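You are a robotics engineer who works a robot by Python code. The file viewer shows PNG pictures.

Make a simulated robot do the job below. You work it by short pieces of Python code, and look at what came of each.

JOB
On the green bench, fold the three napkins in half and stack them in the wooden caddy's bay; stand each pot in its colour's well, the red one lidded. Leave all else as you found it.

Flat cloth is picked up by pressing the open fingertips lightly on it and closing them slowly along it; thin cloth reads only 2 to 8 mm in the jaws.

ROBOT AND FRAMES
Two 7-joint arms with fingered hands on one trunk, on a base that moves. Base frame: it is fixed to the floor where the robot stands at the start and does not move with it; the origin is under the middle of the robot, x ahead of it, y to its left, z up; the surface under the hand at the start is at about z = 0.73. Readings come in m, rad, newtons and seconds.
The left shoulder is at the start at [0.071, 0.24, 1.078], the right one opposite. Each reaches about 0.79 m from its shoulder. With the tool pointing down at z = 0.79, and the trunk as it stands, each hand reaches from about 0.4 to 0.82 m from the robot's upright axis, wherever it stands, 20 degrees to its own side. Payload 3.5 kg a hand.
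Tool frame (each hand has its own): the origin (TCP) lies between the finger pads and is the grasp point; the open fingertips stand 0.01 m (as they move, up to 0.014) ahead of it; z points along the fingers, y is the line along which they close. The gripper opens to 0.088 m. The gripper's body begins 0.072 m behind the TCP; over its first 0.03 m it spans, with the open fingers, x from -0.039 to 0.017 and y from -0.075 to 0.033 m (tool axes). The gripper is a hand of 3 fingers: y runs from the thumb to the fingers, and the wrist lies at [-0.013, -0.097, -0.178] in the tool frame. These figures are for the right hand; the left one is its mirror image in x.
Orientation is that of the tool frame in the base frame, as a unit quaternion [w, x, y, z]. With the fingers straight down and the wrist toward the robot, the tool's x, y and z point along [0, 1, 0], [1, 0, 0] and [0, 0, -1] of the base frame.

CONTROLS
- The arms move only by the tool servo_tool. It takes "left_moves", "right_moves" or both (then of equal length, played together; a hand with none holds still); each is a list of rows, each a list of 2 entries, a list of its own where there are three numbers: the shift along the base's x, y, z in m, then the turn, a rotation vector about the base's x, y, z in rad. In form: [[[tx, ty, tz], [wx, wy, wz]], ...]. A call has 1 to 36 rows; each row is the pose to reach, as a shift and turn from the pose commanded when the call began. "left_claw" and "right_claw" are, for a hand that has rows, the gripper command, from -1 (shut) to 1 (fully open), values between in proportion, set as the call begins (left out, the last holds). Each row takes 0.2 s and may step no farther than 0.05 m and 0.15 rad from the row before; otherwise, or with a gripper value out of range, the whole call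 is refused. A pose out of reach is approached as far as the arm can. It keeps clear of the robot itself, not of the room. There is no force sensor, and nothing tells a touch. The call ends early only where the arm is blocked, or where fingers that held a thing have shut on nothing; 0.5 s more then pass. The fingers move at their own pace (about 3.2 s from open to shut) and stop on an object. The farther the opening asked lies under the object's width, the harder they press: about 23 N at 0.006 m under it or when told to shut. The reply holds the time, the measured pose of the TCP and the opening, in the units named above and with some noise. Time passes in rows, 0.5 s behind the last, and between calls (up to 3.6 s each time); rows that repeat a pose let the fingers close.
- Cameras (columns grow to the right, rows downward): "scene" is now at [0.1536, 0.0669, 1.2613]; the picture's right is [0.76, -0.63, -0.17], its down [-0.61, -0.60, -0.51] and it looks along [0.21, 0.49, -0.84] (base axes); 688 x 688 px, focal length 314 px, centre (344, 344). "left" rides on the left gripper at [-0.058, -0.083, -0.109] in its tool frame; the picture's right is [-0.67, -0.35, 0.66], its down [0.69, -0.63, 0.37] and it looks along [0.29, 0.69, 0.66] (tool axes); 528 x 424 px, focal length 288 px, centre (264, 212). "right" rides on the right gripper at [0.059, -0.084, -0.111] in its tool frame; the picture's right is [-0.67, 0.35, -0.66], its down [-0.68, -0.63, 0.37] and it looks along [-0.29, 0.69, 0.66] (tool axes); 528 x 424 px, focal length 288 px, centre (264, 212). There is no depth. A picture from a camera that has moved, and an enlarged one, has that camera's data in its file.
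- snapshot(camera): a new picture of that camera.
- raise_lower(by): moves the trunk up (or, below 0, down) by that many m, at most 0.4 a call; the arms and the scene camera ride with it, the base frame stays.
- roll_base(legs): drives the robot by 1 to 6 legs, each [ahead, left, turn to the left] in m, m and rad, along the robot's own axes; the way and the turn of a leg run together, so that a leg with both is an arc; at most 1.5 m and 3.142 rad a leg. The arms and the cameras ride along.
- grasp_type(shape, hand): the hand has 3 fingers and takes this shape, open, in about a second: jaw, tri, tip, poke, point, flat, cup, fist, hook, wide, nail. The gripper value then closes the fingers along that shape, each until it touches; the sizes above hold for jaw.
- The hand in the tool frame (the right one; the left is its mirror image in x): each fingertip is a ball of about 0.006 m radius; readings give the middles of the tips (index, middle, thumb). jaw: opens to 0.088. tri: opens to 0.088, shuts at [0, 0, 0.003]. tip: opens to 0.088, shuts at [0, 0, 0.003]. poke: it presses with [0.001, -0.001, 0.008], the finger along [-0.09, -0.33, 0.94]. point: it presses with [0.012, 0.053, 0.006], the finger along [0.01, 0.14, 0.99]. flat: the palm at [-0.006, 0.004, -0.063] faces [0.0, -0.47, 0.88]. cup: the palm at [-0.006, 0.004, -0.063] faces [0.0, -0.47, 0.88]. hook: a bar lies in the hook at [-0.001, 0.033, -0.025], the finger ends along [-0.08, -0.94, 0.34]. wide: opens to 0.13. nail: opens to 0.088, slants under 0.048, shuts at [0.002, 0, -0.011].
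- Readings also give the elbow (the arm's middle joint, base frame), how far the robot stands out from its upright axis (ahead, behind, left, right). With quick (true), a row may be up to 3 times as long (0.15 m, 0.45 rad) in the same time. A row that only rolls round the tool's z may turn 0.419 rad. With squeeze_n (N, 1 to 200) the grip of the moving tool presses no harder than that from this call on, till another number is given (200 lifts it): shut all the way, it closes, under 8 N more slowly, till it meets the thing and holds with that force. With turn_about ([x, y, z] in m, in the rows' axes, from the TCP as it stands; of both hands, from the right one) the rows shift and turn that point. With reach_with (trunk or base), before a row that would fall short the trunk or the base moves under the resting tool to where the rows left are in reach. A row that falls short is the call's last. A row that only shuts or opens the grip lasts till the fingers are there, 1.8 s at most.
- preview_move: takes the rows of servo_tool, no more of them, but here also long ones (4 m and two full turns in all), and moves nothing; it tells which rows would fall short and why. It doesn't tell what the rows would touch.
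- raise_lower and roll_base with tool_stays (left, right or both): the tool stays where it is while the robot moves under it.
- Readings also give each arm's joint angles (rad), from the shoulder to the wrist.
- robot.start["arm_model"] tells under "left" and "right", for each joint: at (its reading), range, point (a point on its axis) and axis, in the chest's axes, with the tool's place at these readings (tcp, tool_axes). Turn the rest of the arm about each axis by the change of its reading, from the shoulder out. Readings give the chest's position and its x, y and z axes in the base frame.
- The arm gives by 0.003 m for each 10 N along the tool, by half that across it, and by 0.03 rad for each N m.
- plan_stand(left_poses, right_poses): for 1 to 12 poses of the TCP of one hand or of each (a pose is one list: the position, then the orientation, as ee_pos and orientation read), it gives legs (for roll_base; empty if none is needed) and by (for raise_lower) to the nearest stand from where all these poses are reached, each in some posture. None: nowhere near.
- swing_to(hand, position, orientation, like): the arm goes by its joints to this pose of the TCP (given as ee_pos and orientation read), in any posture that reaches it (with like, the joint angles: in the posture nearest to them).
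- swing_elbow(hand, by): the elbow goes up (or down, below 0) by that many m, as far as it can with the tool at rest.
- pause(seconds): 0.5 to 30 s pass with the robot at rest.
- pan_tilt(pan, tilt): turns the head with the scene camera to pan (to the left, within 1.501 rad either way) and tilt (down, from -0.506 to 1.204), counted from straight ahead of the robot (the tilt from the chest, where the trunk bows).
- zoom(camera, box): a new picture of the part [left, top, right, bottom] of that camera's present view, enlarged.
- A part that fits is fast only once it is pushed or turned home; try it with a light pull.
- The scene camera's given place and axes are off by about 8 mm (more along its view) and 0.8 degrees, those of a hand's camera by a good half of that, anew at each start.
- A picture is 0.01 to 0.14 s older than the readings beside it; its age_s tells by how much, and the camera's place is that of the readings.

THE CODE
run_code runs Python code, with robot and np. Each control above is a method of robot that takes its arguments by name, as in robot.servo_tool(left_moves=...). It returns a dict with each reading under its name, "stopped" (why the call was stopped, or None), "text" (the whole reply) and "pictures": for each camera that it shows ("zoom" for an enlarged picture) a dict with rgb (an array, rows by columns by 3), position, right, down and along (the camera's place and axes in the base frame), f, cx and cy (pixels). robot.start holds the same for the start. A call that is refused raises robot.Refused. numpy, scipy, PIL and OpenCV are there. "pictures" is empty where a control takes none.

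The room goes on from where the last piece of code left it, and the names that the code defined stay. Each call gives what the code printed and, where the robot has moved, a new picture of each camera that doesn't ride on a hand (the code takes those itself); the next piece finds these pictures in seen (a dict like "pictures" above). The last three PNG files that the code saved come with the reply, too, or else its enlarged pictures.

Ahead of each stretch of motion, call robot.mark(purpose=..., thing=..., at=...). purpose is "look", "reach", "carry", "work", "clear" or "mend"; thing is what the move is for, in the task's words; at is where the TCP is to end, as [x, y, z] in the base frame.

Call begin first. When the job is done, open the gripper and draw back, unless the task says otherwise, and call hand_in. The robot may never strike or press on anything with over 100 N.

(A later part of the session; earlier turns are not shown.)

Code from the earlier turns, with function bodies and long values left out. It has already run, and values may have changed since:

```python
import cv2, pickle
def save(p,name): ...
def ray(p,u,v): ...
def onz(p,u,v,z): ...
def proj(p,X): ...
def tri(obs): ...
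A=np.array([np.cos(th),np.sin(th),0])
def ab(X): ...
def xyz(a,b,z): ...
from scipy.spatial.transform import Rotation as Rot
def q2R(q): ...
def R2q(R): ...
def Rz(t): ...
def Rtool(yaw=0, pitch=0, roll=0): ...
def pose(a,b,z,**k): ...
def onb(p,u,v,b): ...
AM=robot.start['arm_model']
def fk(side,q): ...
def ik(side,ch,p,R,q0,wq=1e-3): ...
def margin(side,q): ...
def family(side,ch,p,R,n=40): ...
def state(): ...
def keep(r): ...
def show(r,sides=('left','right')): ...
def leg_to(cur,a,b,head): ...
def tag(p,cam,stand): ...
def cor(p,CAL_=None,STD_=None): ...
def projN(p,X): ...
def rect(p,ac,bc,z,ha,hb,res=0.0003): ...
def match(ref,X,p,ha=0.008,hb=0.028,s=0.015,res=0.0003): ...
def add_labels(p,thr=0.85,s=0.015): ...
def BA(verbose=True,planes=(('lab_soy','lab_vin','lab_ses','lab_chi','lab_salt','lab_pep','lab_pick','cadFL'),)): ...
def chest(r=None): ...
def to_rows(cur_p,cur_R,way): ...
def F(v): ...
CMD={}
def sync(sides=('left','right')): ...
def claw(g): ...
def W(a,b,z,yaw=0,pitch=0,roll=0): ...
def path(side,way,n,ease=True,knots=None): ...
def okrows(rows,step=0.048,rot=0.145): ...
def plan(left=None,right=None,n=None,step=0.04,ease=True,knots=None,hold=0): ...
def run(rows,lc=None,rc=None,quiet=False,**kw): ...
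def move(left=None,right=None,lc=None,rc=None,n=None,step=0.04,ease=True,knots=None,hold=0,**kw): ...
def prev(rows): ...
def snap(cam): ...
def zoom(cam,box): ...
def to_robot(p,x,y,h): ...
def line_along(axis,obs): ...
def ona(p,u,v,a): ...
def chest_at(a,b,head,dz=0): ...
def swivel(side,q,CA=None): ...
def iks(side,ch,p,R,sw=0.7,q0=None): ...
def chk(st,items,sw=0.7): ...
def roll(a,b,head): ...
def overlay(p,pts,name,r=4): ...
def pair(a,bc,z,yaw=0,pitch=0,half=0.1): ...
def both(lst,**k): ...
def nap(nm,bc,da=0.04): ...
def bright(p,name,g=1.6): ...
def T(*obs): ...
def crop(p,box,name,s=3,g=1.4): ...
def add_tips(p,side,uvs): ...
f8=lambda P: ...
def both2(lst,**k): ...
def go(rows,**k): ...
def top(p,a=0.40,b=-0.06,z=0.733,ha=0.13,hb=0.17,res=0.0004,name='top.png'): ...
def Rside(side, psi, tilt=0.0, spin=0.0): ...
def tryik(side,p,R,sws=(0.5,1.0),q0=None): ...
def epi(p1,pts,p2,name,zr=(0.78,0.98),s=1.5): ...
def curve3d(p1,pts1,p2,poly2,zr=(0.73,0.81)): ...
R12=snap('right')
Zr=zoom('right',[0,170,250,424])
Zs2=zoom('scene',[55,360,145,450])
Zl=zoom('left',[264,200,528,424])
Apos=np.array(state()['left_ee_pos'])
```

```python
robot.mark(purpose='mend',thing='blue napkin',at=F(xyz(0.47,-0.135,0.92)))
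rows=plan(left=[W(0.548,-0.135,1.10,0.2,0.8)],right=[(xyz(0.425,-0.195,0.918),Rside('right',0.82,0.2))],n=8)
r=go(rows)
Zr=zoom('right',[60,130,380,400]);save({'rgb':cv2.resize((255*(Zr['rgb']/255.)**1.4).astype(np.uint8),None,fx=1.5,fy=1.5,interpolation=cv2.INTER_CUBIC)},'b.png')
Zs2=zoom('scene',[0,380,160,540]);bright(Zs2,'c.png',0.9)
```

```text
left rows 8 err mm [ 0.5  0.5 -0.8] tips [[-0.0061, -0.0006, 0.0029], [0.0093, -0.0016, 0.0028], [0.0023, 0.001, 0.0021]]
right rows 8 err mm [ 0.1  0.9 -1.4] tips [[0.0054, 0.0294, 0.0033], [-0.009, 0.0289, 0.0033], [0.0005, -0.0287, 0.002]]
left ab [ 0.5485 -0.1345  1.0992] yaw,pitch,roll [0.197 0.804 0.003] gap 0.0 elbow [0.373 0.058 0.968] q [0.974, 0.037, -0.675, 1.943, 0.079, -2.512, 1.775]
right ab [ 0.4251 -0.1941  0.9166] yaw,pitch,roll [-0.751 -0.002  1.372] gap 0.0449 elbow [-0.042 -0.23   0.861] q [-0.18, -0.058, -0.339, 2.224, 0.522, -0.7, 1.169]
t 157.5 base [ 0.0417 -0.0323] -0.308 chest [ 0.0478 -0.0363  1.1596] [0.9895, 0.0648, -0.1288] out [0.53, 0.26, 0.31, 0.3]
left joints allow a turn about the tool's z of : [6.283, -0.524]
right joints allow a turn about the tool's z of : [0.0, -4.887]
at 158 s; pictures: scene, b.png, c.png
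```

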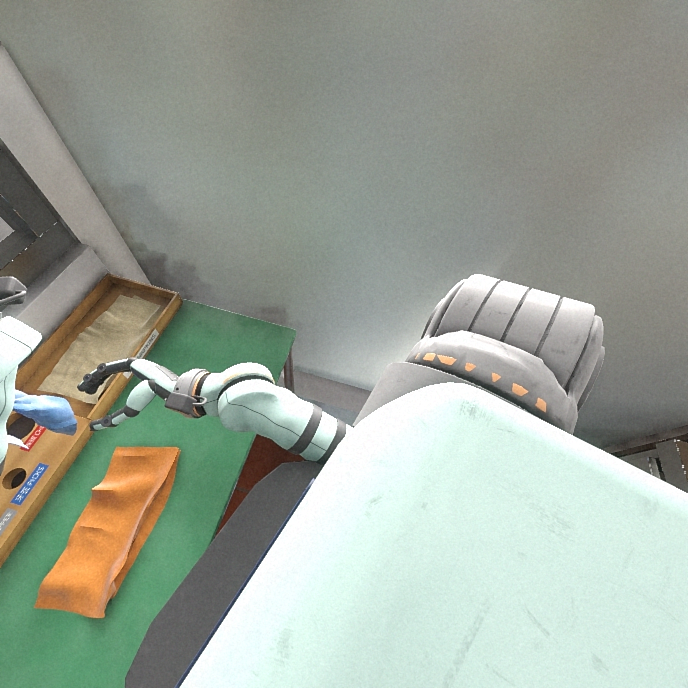

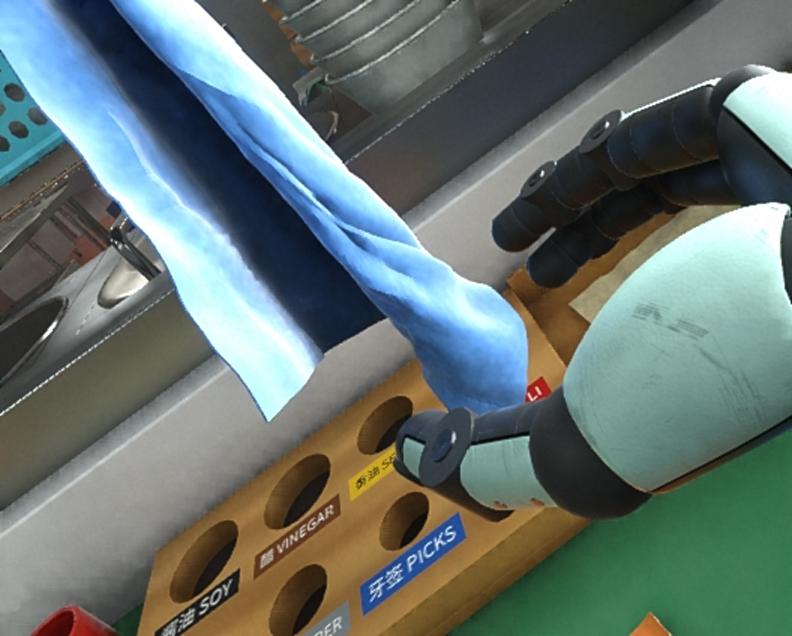

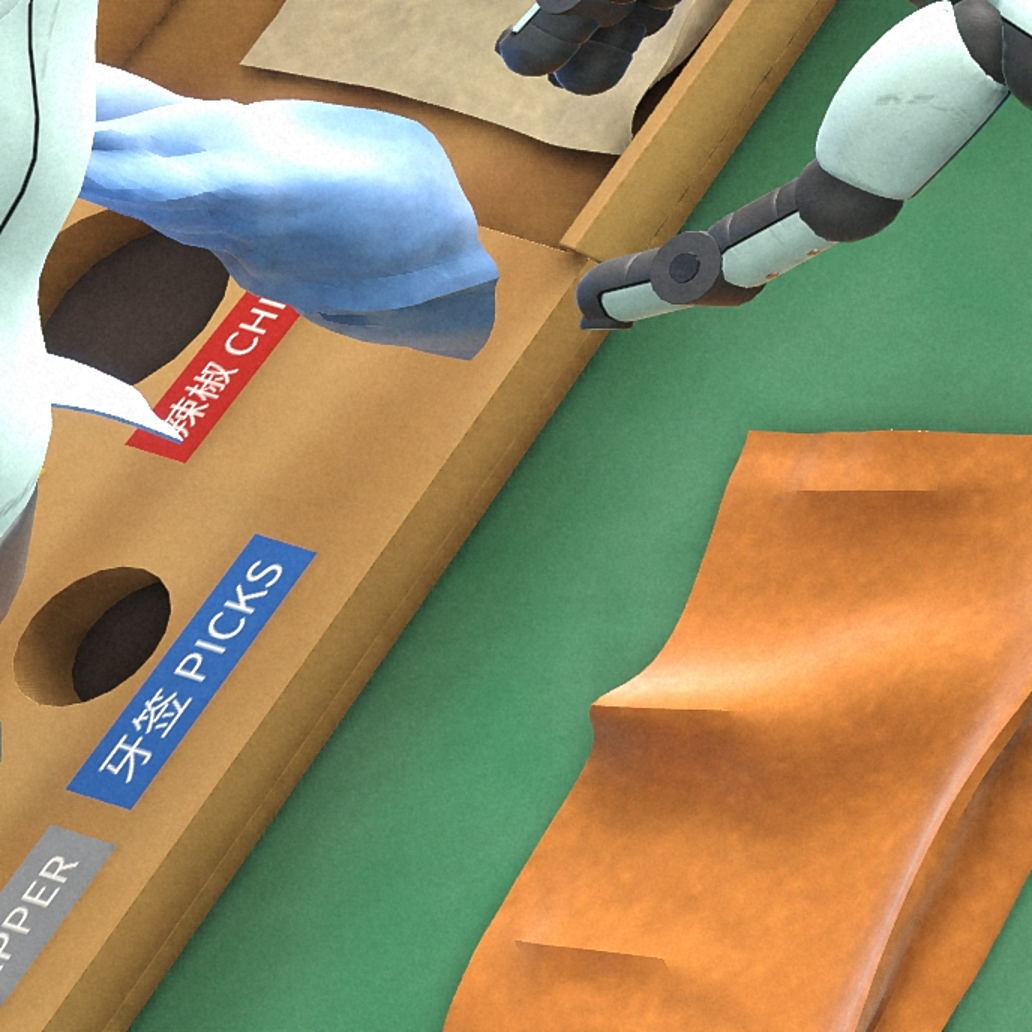

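```python
D=T((Zr,268/1.5,421/1.5),(Zs2,183/1.5,440/1.5));print(np.linalg.norm(D-np.array(state()['left_ee_pos'])))
zr=(0.84,1.0)
print('lower edge');curve3d(Zs2,np.array([(160,418),(135,388),(90,366),(55,354)])/1.5,Zr,np.array([(268,421),(300,385),(323,356),(385,320)])/1.5,zr)
print('up edge');curve3d(Zs2,np.array([(140,427),(100,414),(55,406)])/1.5,Zr,np.array([(268,421),(240,380),(185,305),(160,255),(100,185)])/1.5,zr)
```

```text
[ 0.4644 -0.1253  0.91  ] 0.7
0.20727416122431863
lower edge
(107, 279) [ 0.4742 -0.1277  0.9065] 0.4
(90, 259) [ 0.4863 -0.131   0.902 ] 0.3
(60, 244) [ 0.5018 -0.1322  0.8965] 0.4
(37, 236) [ 0.5149 -0.1323  0.8905] 0.4
up edge
(93, 285) [ 0.4676 -0.1254  0.917 ] 0.4
(67, 276) [ 0.4707 -0.1255  0.923 ] 0.2
(37, 271) [ 0.4746 -0.1245  0.928 ] 0.4
at 158 s; pictures: none, as the robot has not moved
```

```python
rows=plan(right=[(xyz(0.445,-0.135,0.926),Rside('right',0.7,0.35)),(xyz(0.484,-0.128,0.919),Rside('right',0.68,0.4))],n=7)
r=go(rows,rc=claw(0.032))
Zr=zoom('right',[130,130,380,360]);save({'rgb':cv2.resize((255*(Zr['rgb']/255.)**1.2).astype(np.uint8),None,fx=1.5,fy=1.5,interpolation=cv2.INTER_CUBIC)},'b.png')
Zs2=zoom('scene',[0,380,120,500]);bright(Zs2,'c.png',0.9)
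```

```text
right rows 7 err mm [-0.6  0.9 -1.6] tips [[0.005, 0.0226, 0.0033], [-0.0091, 0.0218, 0.004], [0.0002, -0.0222, 0.0035]]
right ab [ 0.4834 -0.1271  0.9174] yaw,pitch,roll [-0.89  -0.005  1.17 ] gap 0.0301 elbow [ 0.091 -0.335  0.869] q [0.361, 0.201, -0.827, 2.079, -0.141, -1.288, 2.45]
t 162.8 base [ 0.0417 -0.0323] -0.308 chest [ 0.0483 -0.0361  1.1599] [0.9895, 0.0648, -0.1289] out [0.53, 0.26, 0.31, 0.34]
right joints allow a turn about the tool's z of : [0.0, -4.014]
at 163 s; pictures: scene, b.png, c.png
```

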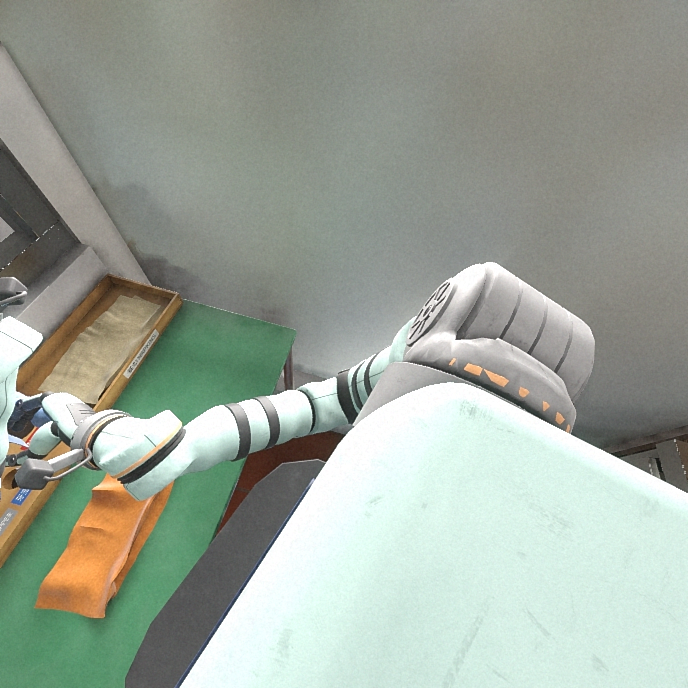

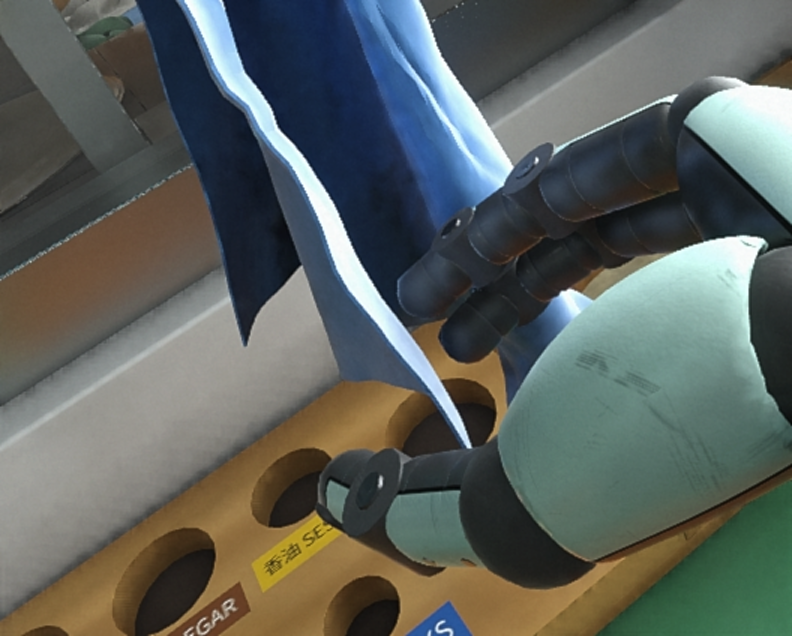

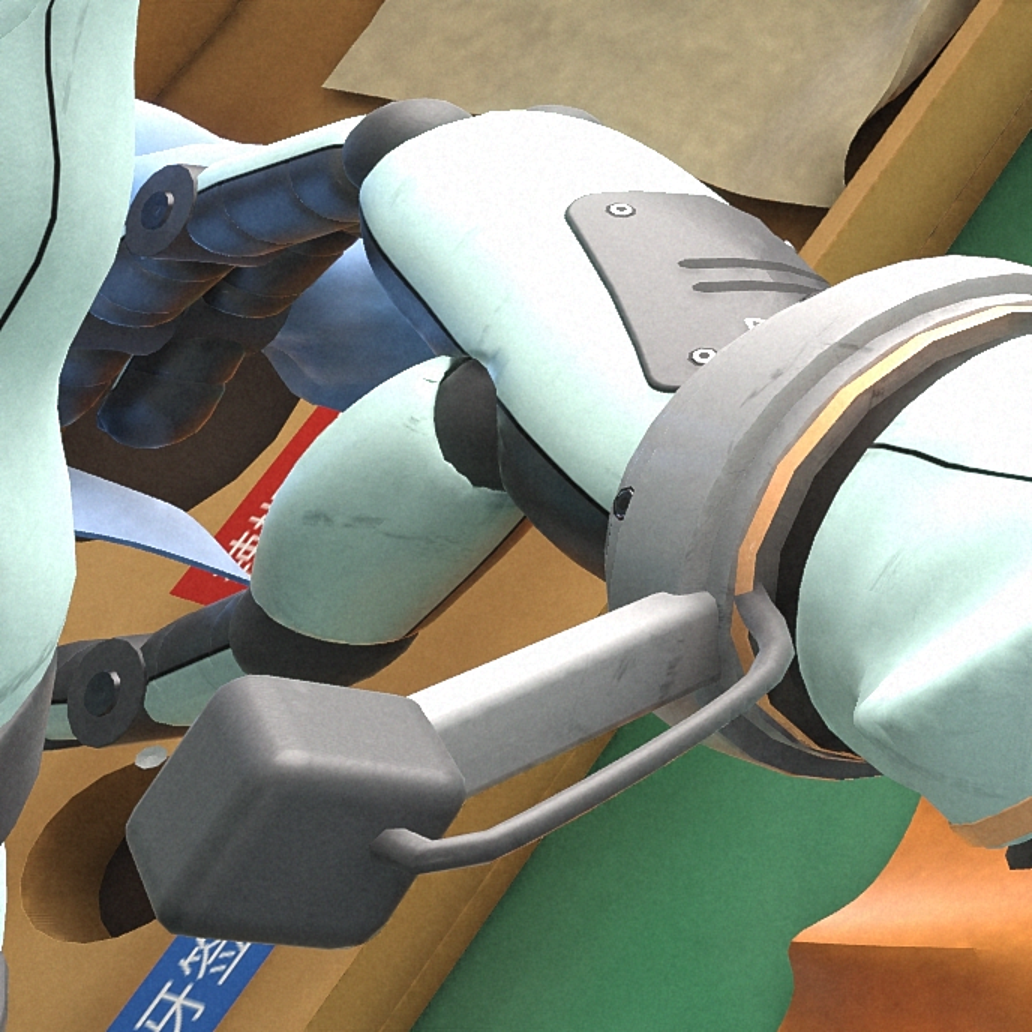

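```python
r=move(right=[(xyz(0.485,-0.128,0.9205),Rside('right',0.68,0.4))],n=2,hold=5,rc=-1)
Zr=zoom('right',[130,130,380,360]);bright(Zr,'c.png',1.0)
robot.mark(purpose='mend',thing='blue napkin',at=F(xyz(0.47,-0.40,1.02)))
rows=plan(left=[W(0.51,-0.13,1.06,0.0,0.65),W(0.47,-0.195,1.02,-0.1,0.5)],right=[(xyz(0.475,-0.275,0.955),Rot.from_rotvec(A*0.55).as_matrix()@Rtool(-0.15,0.5)),W(0.47,-0.40,1.02,0.0,0.5)],n=13,knots=[0,0.5,1])
print([float(round(np.linalg.norm(CMD['left'][0]+l[0]-CMD['right'][0]-rr[0]),3)) for l,rr in zip(rows['left'],rows['right'])])
r=go(rows)
robot.mark(purpose='look',thing='blue napkin',at=F(CMD['right'][0]))
r=keep(robot.pan_tilt(pan=-0.15,tilt=0.95))
L12=snap('left');bright(L12,'a.png',1.0);R12=snap('right');bright(R12,'b.png',1.0)
```

```text
right rows 7 err mm [-0.3  0.8 -1.1] tips [[0.0059, -0.0004, 0.0026], [-0.0098, 0.0001, 0.0039], [-0.001, -0.0044, 0.0021]]
right ab [ 0.4847 -0.1272  0.9194] yaw,pitch,roll [-0.89  -0.005  1.17 ] gap 0.0 elbow [ 0.092 -0.333  0.869] q [0.365, 0.195, -0.824, 2.079, -0.136, -1.292, 2.447]
t 165.9 base [ 0.0417 -0.0323] -0.308 chest [ 0.0483 -0.0362  1.1599] [0.9895, 0.0648, -0.1289] out [0.53, 0.26, 0.31, 0.34]
right joints allow a turn about the tool's z of : [0.0, -4.014]
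[0.184, 0.178, 0.173, 0.17, 0.172, 0.178, 0.187, 0.194, 0.198, 0.201, 0.202, 0.204, 0.205]
left rows 13 err mm [28.6 52.2 24.4] tips [[-0.0061, -0.0006, 0.0029], [0.0087, 0.0002, 0.0023], [0.0023, 0.001, 0.0021]]
!! resync left
right rows 13 err mm [  2.2  82.1 -49.7] tips [[0.0059, -0.0004, 0.0026], [-0.0106, -0.0014, 0.0033], [-0.0005, -0.0017, 0.0017]]
!! resync right
STOPPED stopped in row 10 (right hand): the arm was blocked; the commanded pose is now the measured one
left ab [ 0.4986 -0.1428  1.0444] yaw,pitch,roll [-0.042  0.595 -0.003] gap 0.0 elbow [0.337 0.075 0.929] q [0.792, 0.009, -0.7, 2.145, 0.244, -2.485, 1.693]
right ab [ 0.4722 -0.3179  0.9703] yaw,pitch,roll [-0.262  0.408  0.387] gap 0.0 elbow [ 0.096 -0.55   1.049] q [0.717, 1.086, -0.721, 2.274, 0.646, -1.131, 1.71]
t 168.3 base [ 0.0417 -0.0323] -0.308 chest [ 0.0478 -0.0368  1.1605] [0.9896, 0.0648, -0.1283] out [0.53, 0.26, 0.3, 0.55]
left joints allow a turn about the tool's z of : [6.283, -0.349]
right joints allow a turn about the tool's z of : [1.047, -5.411]
stopped in row 10 (right hand) : the arm was blocked; the commanded pose is now the measured one
at 170 s; pictures: scene, c.png, a.png, b.png
```

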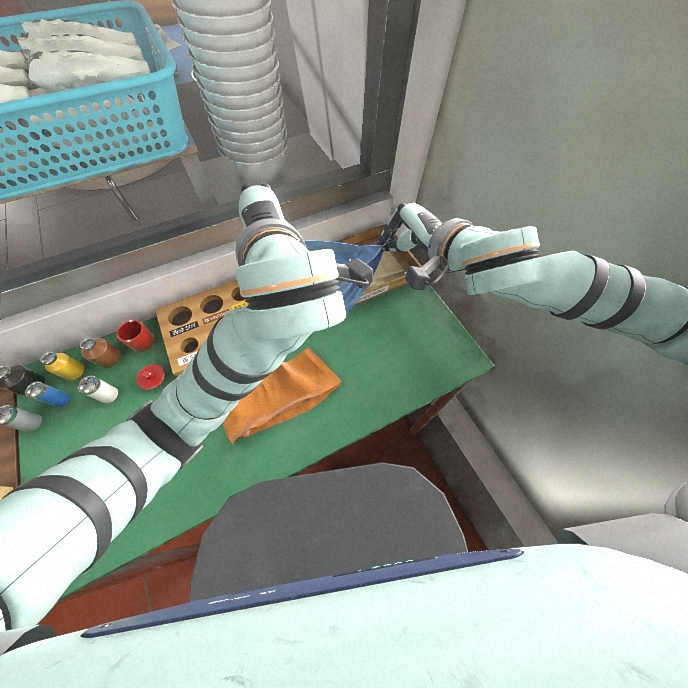

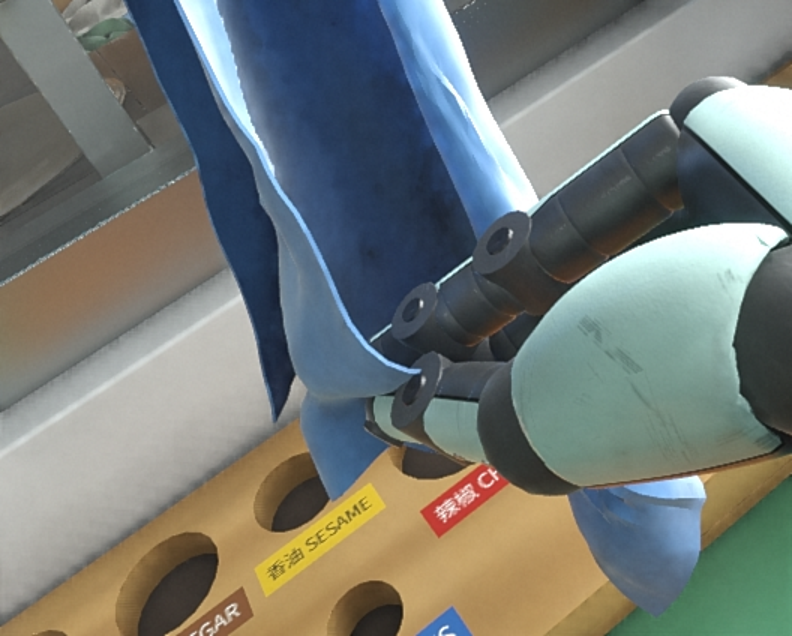

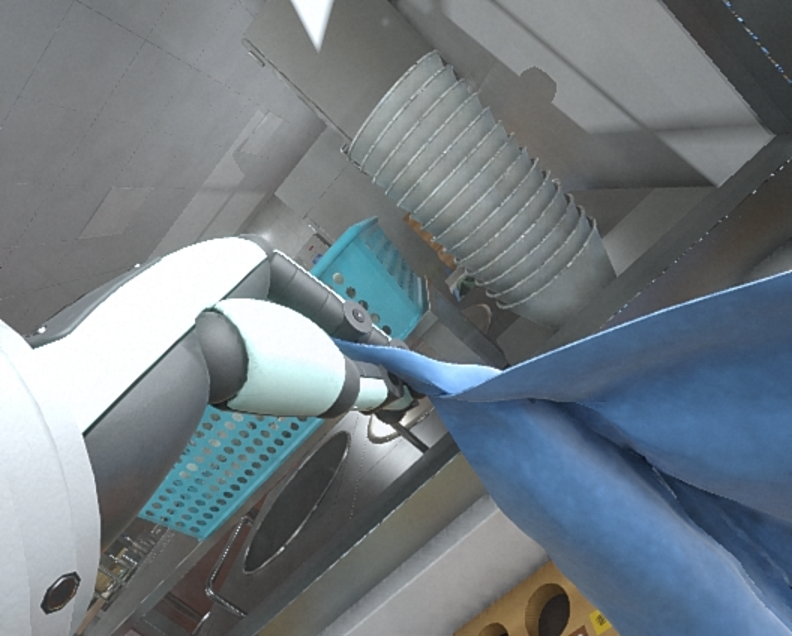

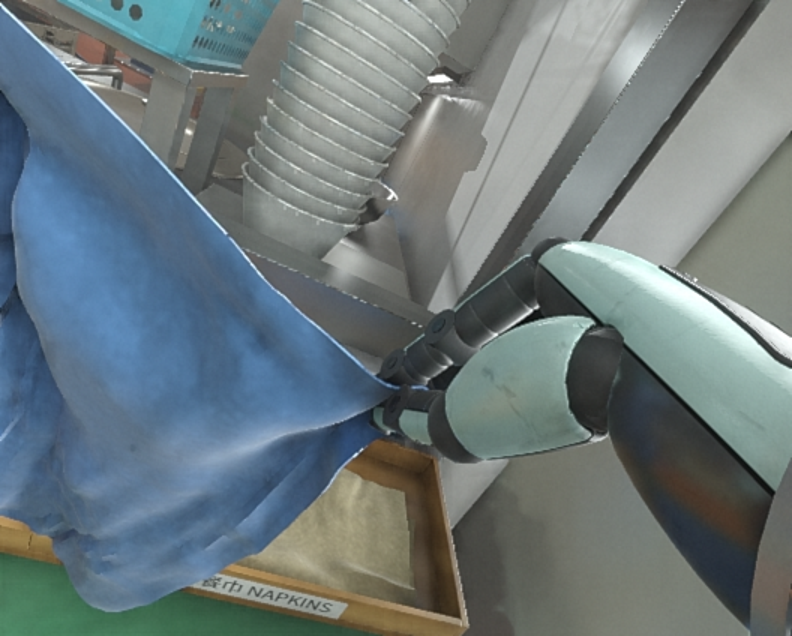

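```python
robot.mark(purpose='mend',thing='right elbow at the wall',at=F(CMD['right'][0]))
r=keep(robot.swing_elbow(hand='right',by=-0.16));show(r);print(swivel('right',r['right_joint angles']))
def jac(side,q):
    m=AM[side];R=np.eye(3);t=np.zeros(3);P_=[];Ax=[]
    for i in range(7):
        p=np.array(m['point'][i]);ax=np.array(m['axis'][i]);ax=ax/np.linalg.norm(ax)
        P_.append(R@p+t);Ax.append(R@ax)
        Ri=Rot.from_rotvec(ax*(q[i]-m['at'][i])).as_matrix();t=R@(p-Ri@p)+t;R=R@Ri
    tcp=R@np.array(m['tcp'])+t
    return np.array([np.r_[np.cross(a,tcp-p),a] for p,a in zip(P_,Ax)]).T,tcp,R@np.array(m['tool_axes']).T,np.array(P_)
def simarm(side,q0,start,rows,w=None,ch=None):
    C,CA=ch or chest();q=np.array(q0,float);p0,R0=start;out=[];w=np.ones(7) if w is None else np.array(w)
    _,t0,Rq,_=jac(side,q);dp=t0-CA.T@(p0-C)
    prev=np.zeros(6)
    for rw in rows:
        cur=np.r_[rw[0],rw[1]]
        for s in (0.34,0.67,1):
            y=prev+(cur-prev)*s;pl=CA.T@(p0+y[:3]-C)+dp;Rl=CA.T@Rot.from_rotvec(y[3:]).as_matrix()@R0
            for it in range(2):
                J,t,R,P_=jac(side,q);e=np.r_[pl-t,Rot.from_matrix(Rl@R.T).as_rotvec()]
                q=q+w*(J.T@np.linalg.solve((J*w)@J.T+1e-6*np.eye(6),e))
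        prev=cur;out.append((q.copy(),ab(C+CA@jac(side,q)[3][3])))
    return out
# test on the blocked move
st=(xyz(0.485,-0.128,0.9205),Rside('right',0.68,0.4))
for q,e in simarm('right',[0.365, 0.195, -0.824, 2.079, -0.136, -1.292, 2.447],st,rows['right'])[::2]: print(np.round(q,2),np.round(e,3))
```

```text
left ab [ 0.4987 -0.1419  1.0445] yaw,pitch,roll [-0.04   0.595 -0.003] gap 0.0 elbow [0.337 0.075 0.929] q [0.792, 0.009, -0.702, 2.145, 0.244, -2.485, 1.695]
right ab [ 0.4725 -0.3168  0.9705] yaw,pitch,roll [-0.261  0.409  0.39 ] gap 0.0 elbow [ 0.093 -0.394  0.888] q [0.387, 0.339, -0.119, 2.253, 0.827, -1.527, 0.97]
t 171.6 base [ 0.0417 -0.0323] -0.308 chest [ 0.048  -0.0359  1.1606] [0.9897, 0.0647, -0.128] out [0.53, 0.26, 0.3, 0.39]
0.37427523208657115
[ 0.39  0.26 -0.81  2.11 -0.05 -1.31  2.38] [ 0.096 -0.356  0.875]
[ 0.48  0.47 -0.76  2.2   0.19 -1.31  2.21] [ 0.106 -0.419  0.903]
[ 0.59  0.73 -0.73  2.25  0.43 -1.26  2.02] [ 0.111 -0.487  0.957]
[ 0.68  0.97 -0.72  2.27  0.59 -1.19  1.83] [ 0.104 -0.534  1.017]
[ 0.75  1.16 -0.72  2.28  0.68 -1.1   1.64] [ 0.09  -0.562  1.071]
[ 0.8   1.3  -0.72  2.27  0.74 -1.01  1.48] [ 0.074 -0.575  1.111]
[ 0.83  1.38 -0.72  2.26  0.76 -0.96  1.38] [ 0.063 -0.579  1.133]
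at 172 s; pictures: scene
```

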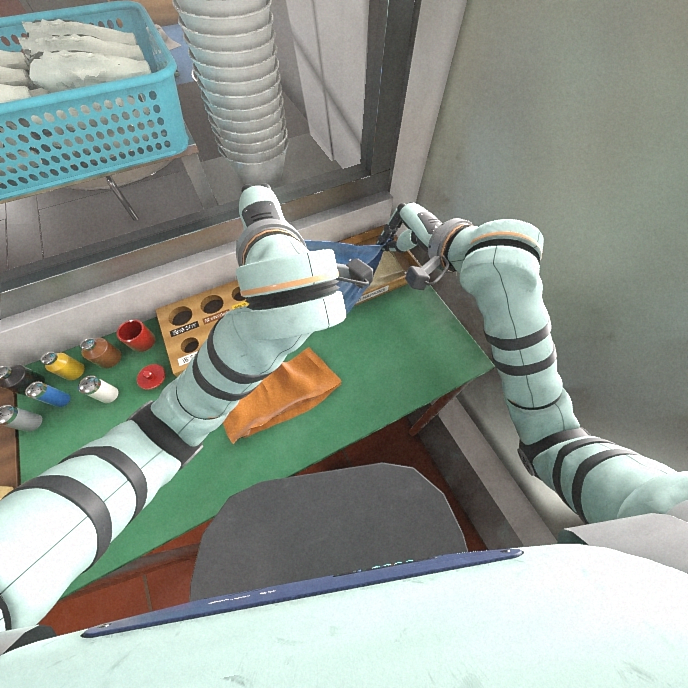

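```python
def go(rows,lim=-0.52,**k):
    if 'right' in rows:
        o=simarm('right',state()['right_joint angles'],CMD['right'],rows['right']);m=min(e[1] for q,e in o)
        print('right elbow min b',round(m,3),'end q',np.round(o[-1][0],2))
        if m<lim: print('NOT RUN elbow');return None
    pv=robot.preview_move(**{s+'_moves':r for s,r in rows.items()})
    if 'every row is in reach' not in pv['text']:
        print('NOT RUN',pv['text']);return None
    return run(rows,**k)
sync()
robot.mark(purpose='mend',thing='blue napkin',at=F(xyz(0.48,-0.39,1.01)))
rows=plan(left=[W(0.48,-0.182,1.01,-0.1,0.5)],right=[W(0.48,-0.39,1.01,0.0,0.5)],n=7)
r=go(rows)
L12=snap('left');bright(L12,'a.png',1.0);R12=snap('right');bright(R12,'b.png',1.0)
Z=zoom('scene',[260,180,480,400]);save(Z,'c.png')
```

```text
right elbow min b -0.46 end q [ 0.49  0.57 -0.04  2.21  0.96 -1.51  0.71]
left rows 7 err mm [-0.6 -1.7 -0.5] tips [[-0.0057, 0.0011, 0.0031], [0.0092, -0.0009, 0.0035], [0.0023, 0.001, 0.0021]]
right rows 7 err mm [-0.4 -0.3  0.8] tips [[0.0053, 0.0009, 0.0033], [-0.0106, -0.0014, 0.0033], [-0.0027, -0.0025, 0.0022]]
left ab [ 0.4794 -0.1837  1.0095] yaw,pitch,roll [-0.097  0.502 -0.004] gap 0.0 elbow [0.331 0.063 0.931] q [0.805, -0.028, -0.773, 2.035, 0.346, -2.498, 1.822]
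right ab [ 0.4796 -0.3903  1.0108] yaw,pitch,roll [-0.004  0.503 -0.004] gap 0.0 elbow [ 0.101 -0.46   0.93 ] q [0.487, 0.572, -0.049, 2.217, 0.944, -1.511, 0.721]
t 173.5 base [ 0.0417 -0.0323] -0.308 chest [ 0.0478 -0.0371  1.1607] [0.9896, 0.0649, -0.1281] out [0.55, 0.26, 0.31, 0.46]
left joints allow a turn about the tool's z of : [6.109, -0.349]
right joints allow a turn about the tool's z of : [1.396, -4.887]
at 174 s; pictures: scene, a.png, b.png, c.png
```

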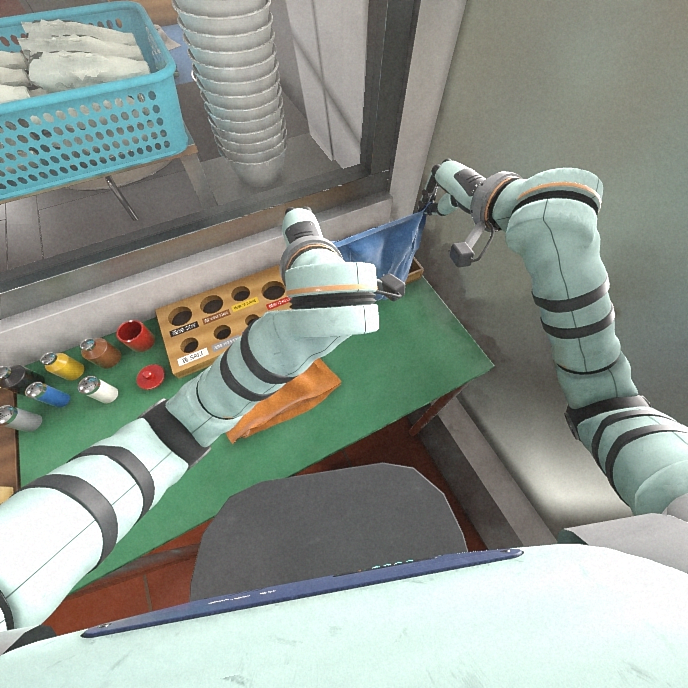

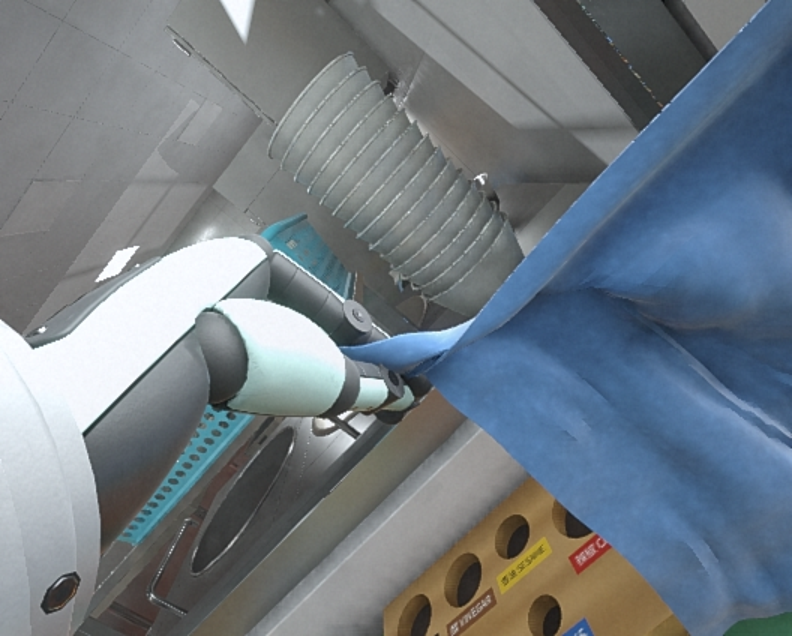

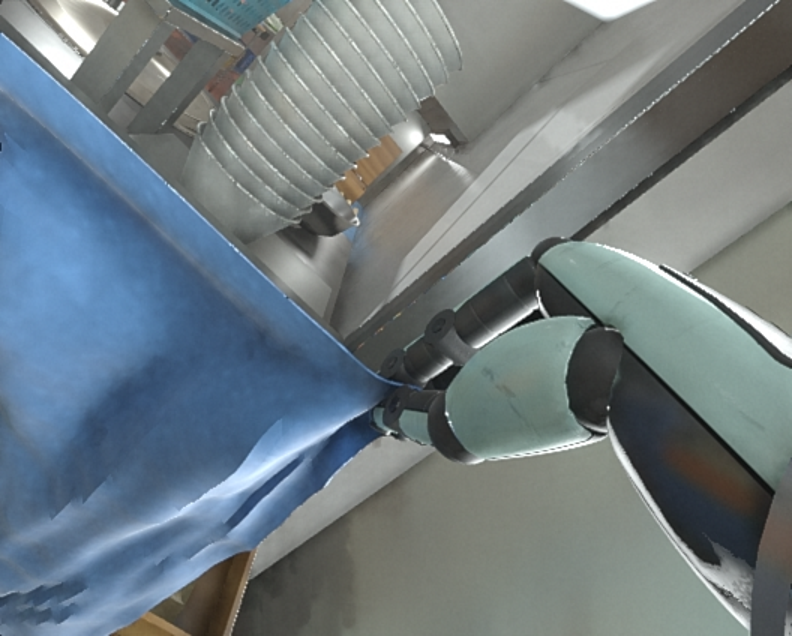

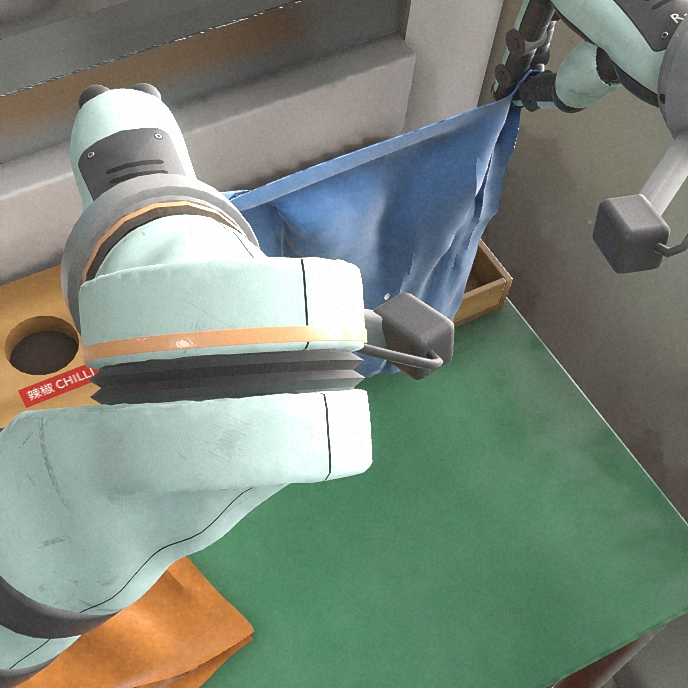

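```python
S=snap('scene'); save(S,'s.png') if False else None
bright(S,'s.png',1.0)
L=snap('left'); bright(L,'l.png',1.0)
R=snap('right'); bright(R,'r.png',1.0)
```

```text
at 175 s; pictures: s.png, l.png, r.png
```

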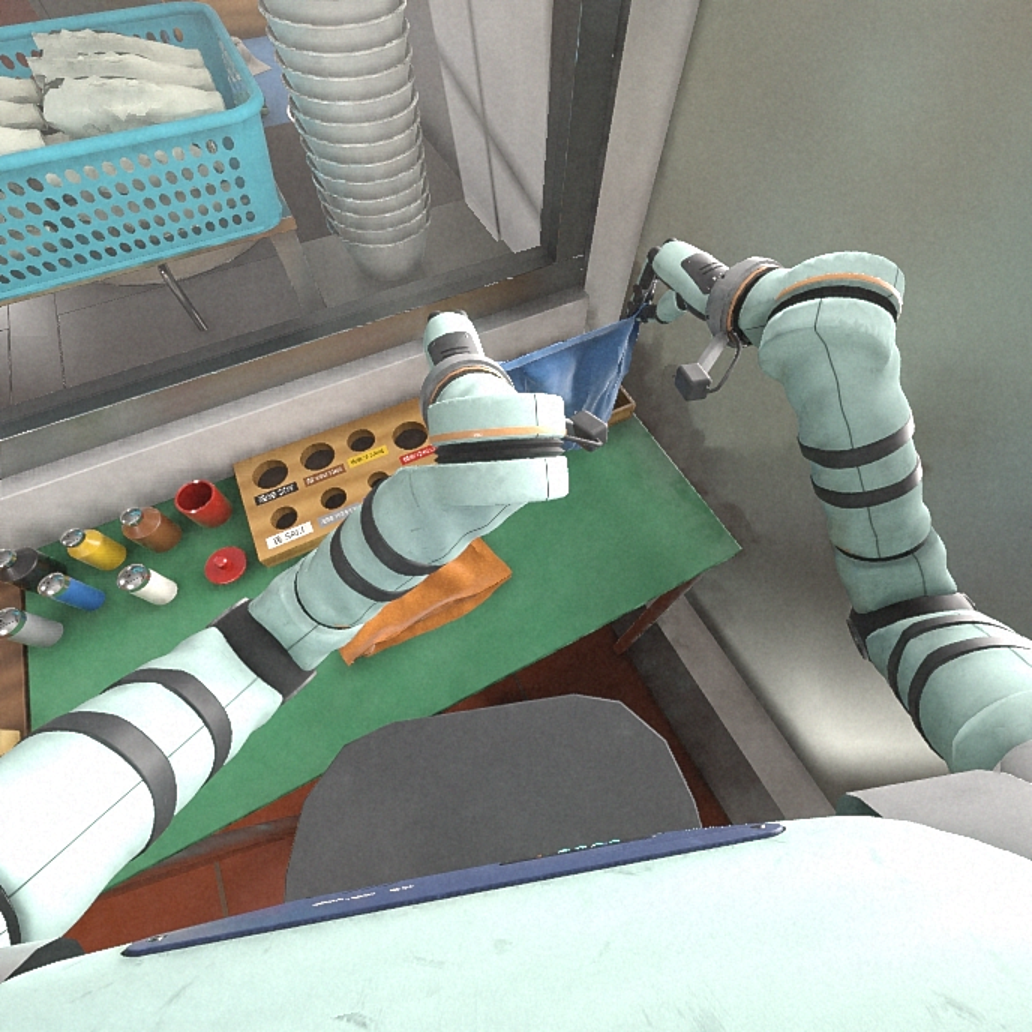

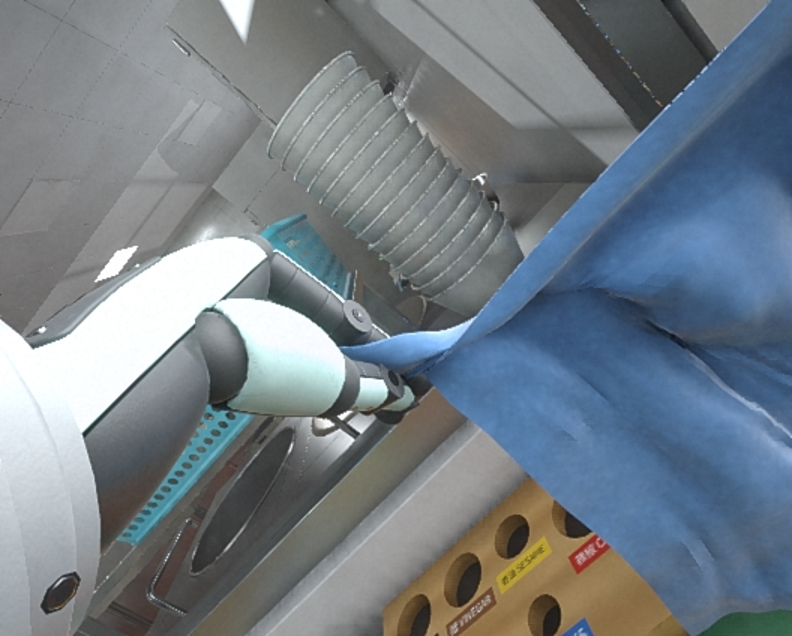

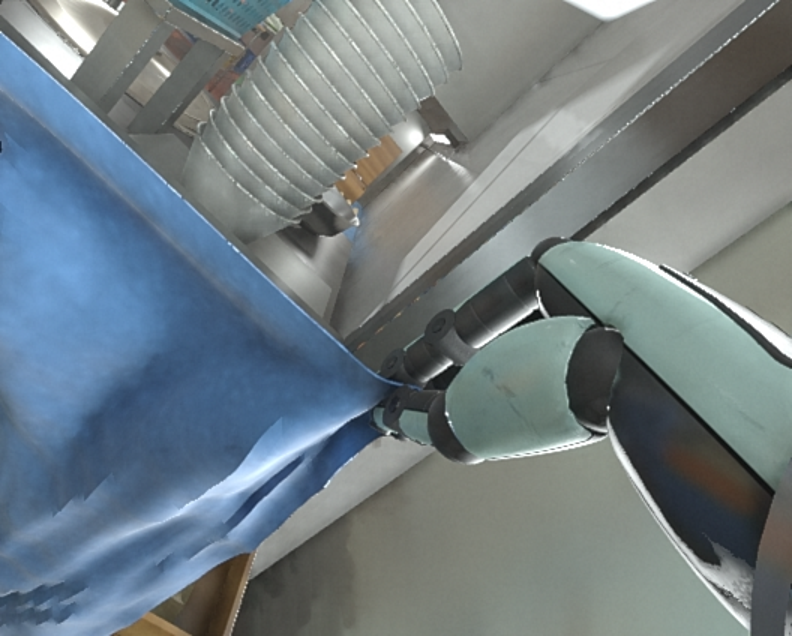

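```python
robot.mark(purpose='look',thing='blue napkin',at=F(xyz(0.48,-0.29,1.01)))
r=keep(robot.pan_tilt(pan=-1.0,tilt=1.0))
S=snap('scene');bright(S,'s.png',1.2)
print(ab(np.array(S['position'])))
u,v=proj(cor(S),xyz(0.48,-0.29,0.87))[:2]
print(u,v)
Zs=zoom('scene',[u-110,v-110,u+110,v+110]);bright(Zs,'z.png',1.3)
```

```text
[ 0.1091 -0.1235  1.3405]
118.68290952258943 332.0044291904504
at 176 s; pictures: scene, s.png, z.png
```

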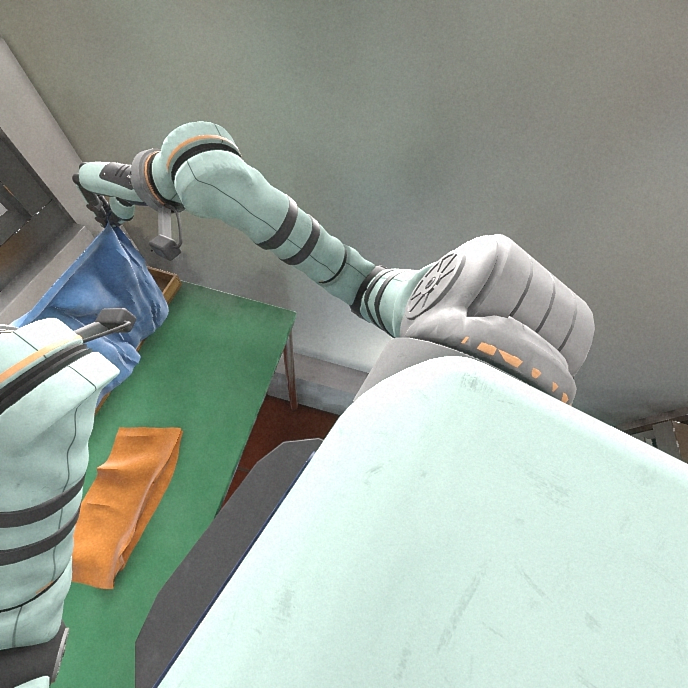

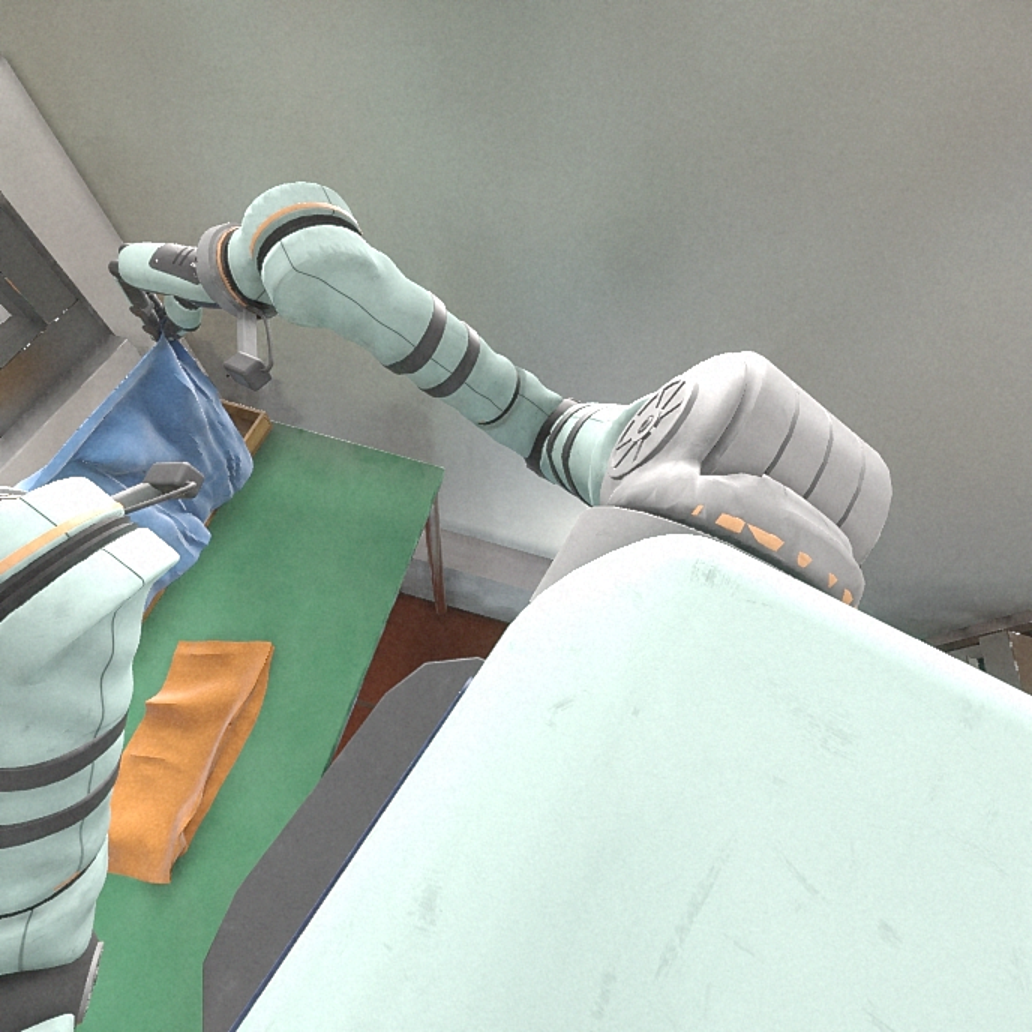

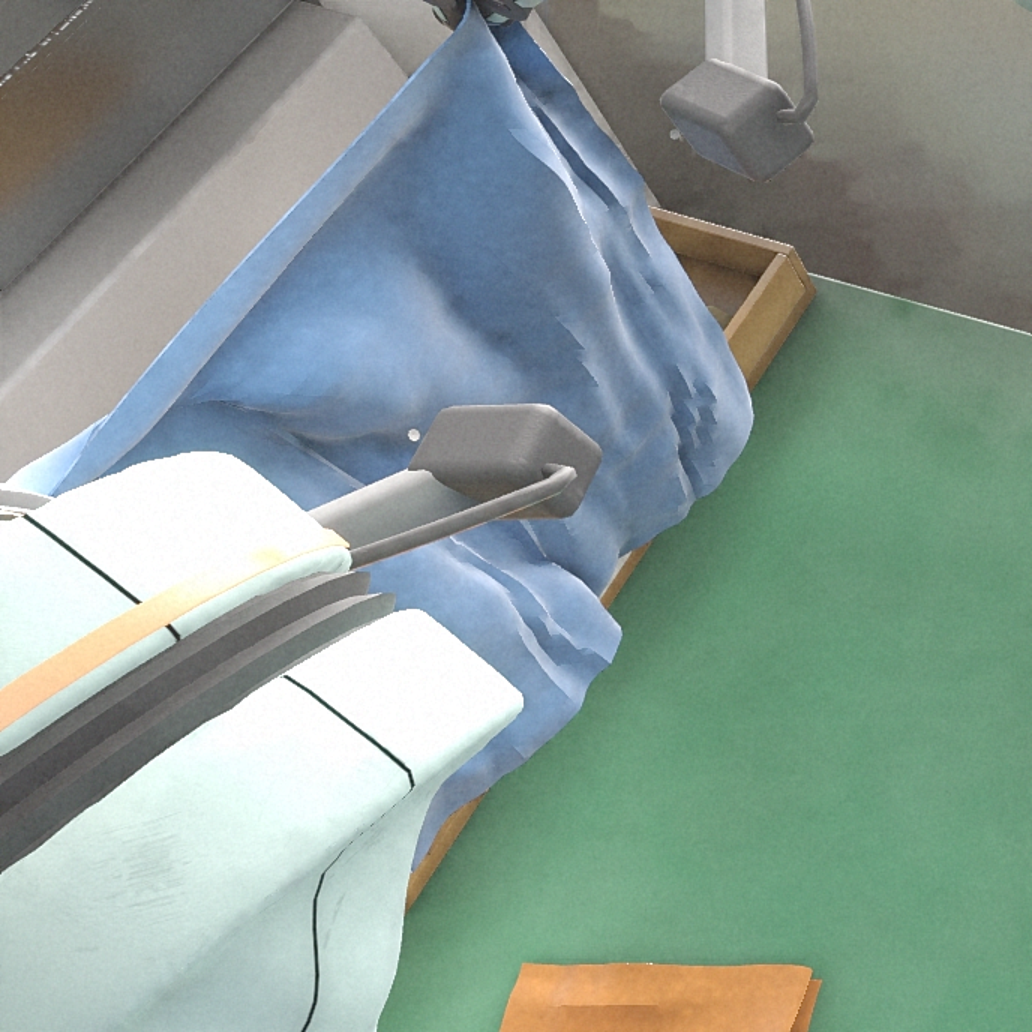

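```python
pc=cor(Zs)
k=Zs['rgb'].shape[1]/1032
for n_,(u,v) in dict(pinR=(478,10),sideR1=(600,130),sideR2=(700,290),cornR=(752,410),h1=(715,485),h2=(620,558),h3=(622,635),h4=(580,705),h5=(440,825),h6=(415,865)).items():
    print(n_,np.round(ona(pc,u*k,v*k,0.48),3), np.round(onz(pc,u*k,v*k,0.78),3))
```

```text
pinR [ 0.588 -0.184  1.007] [ 0.884 -0.255  0.78 ]
sideR1 [ 0.593 -0.196  0.947] [ 0.78  -0.245  0.78 ]
sideR2 [ 0.593 -0.195  0.865] [ 0.671 -0.215  0.78 ]
cornR [ 0.589 -0.185  0.798] [ 0.604 -0.188  0.78 ]
h1 [ 0.576 -0.153  0.791] [ 0.585 -0.155  0.78 ]
h2 [ 0.558 -0.108  0.814] [ 0.584 -0.109  0.78 ]
h3 [ 0.551 -0.089  0.787] [ 0.556 -0.089  0.78 ]
h4 [ 0.54  -0.061  0.784] [ 0.543 -0.061  0.78 ]
h5 [ 0.518 -0.006  0.812] [ 0.54  -0.001  0.78 ]
h6 [0.513 0.008 0.811] [0.534 0.013 0.78 ]
at 176 s; pictures: none, as the robot has not moved
```

```python
for n_,(u,v) in dict(pinR=(478,10),sideR1=(600,130),sideR2=(700,290),cornR=(752,410),h1=(715,485),h2=(620,558),h3=(622,635),h4=(580,705),h5=(440,825),h6=(415,865)).items():
    print(n_,np.round(ab(ona(pc,u*k,v*k,0.48)),3), np.round(ab(onz(pc,u*k,v*k,0.78)),3))
print(state()['text'])
```

```text
pinR [ 0.48  -0.387  1.007] [ 0.729 -0.561  0.78 ]
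sideR1 [ 0.48  -0.4    0.947] [ 0.636 -0.513  0.78 ]
sideR2 [ 0.48  -0.398  0.865] [ 0.546 -0.446  0.78 ]
cornR [ 0.48  -0.388  0.798] [ 0.493 -0.396  0.78 ]
h1 [ 0.48  -0.354  0.791] [ 0.487 -0.358  0.78 ]
h2 [ 0.48  -0.305  0.814] [ 0.504 -0.316  0.78 ]
h3 [ 0.48  -0.284  0.787] [ 0.484 -0.286  0.78 ]
h4 [ 0.48  -0.254  0.784] [ 0.483 -0.255  0.78 ]
h5 [ 0.48  -0.195  0.812] [ 0.502 -0.199  0.78 ]
h6 [ 0.48  -0.181  0.811] [ 0.501 -0.183  0.78 ]
time_s: 176.2
left_ee_pos: [0.5134, 0.005, 1.0093]
left_orientation: [0.151, 0.584, 0.773, 0.196]
left_finger_gap: 0.0
left_shape: jaw
left_fingertips: [[-0.0057, 0.0011, 0.0031], [0.0092, -0.0009, 0.0035], [0.0023, 0.001, 0.0021]]
left_joint angles: [0.805, -0.028, -0.773, 2.037, 0.347, -2.498, 1.822]
left_elbow: [0.285, 0.18, 0.931]
right_ee_pos: [0.5893, -0.1874, 1.0102]
right_orientation: [0.142, 0.547, 0.799, 0.204]
right_finger_gap: 0.0
right_shape: jaw
right_fingertips: [[0.0053, 0.0009, 0.0033], [-0.0106, -0.0014, 0.0033], [-0.0027, -0.0025, 0.0022]]
right_joint angles: [0.485, 0.571, -0.049, 2.217, 0.942, -1.51, 0.721]
right_elbow: [0.263, -0.391, 0.93]
trunk travel left (down, up): [-0.237, 0.218]
robot x, y, heading: [0.0506, -0.0148, 0.067]
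stands out: [0.55, 0.26, 0.31, 0.46]
chest position: [0.0582, -0.0169, 1.1607]
chest axes: [[0.9896, 0.0649, -0.1282], [-0.0653, 0.9979, 0.0012], [0.128, 0.0072, 0.9917]]
head pan, tilt: [-0.998, 0.998]
at 176 s; pictures: none, as the robot has not moved
```

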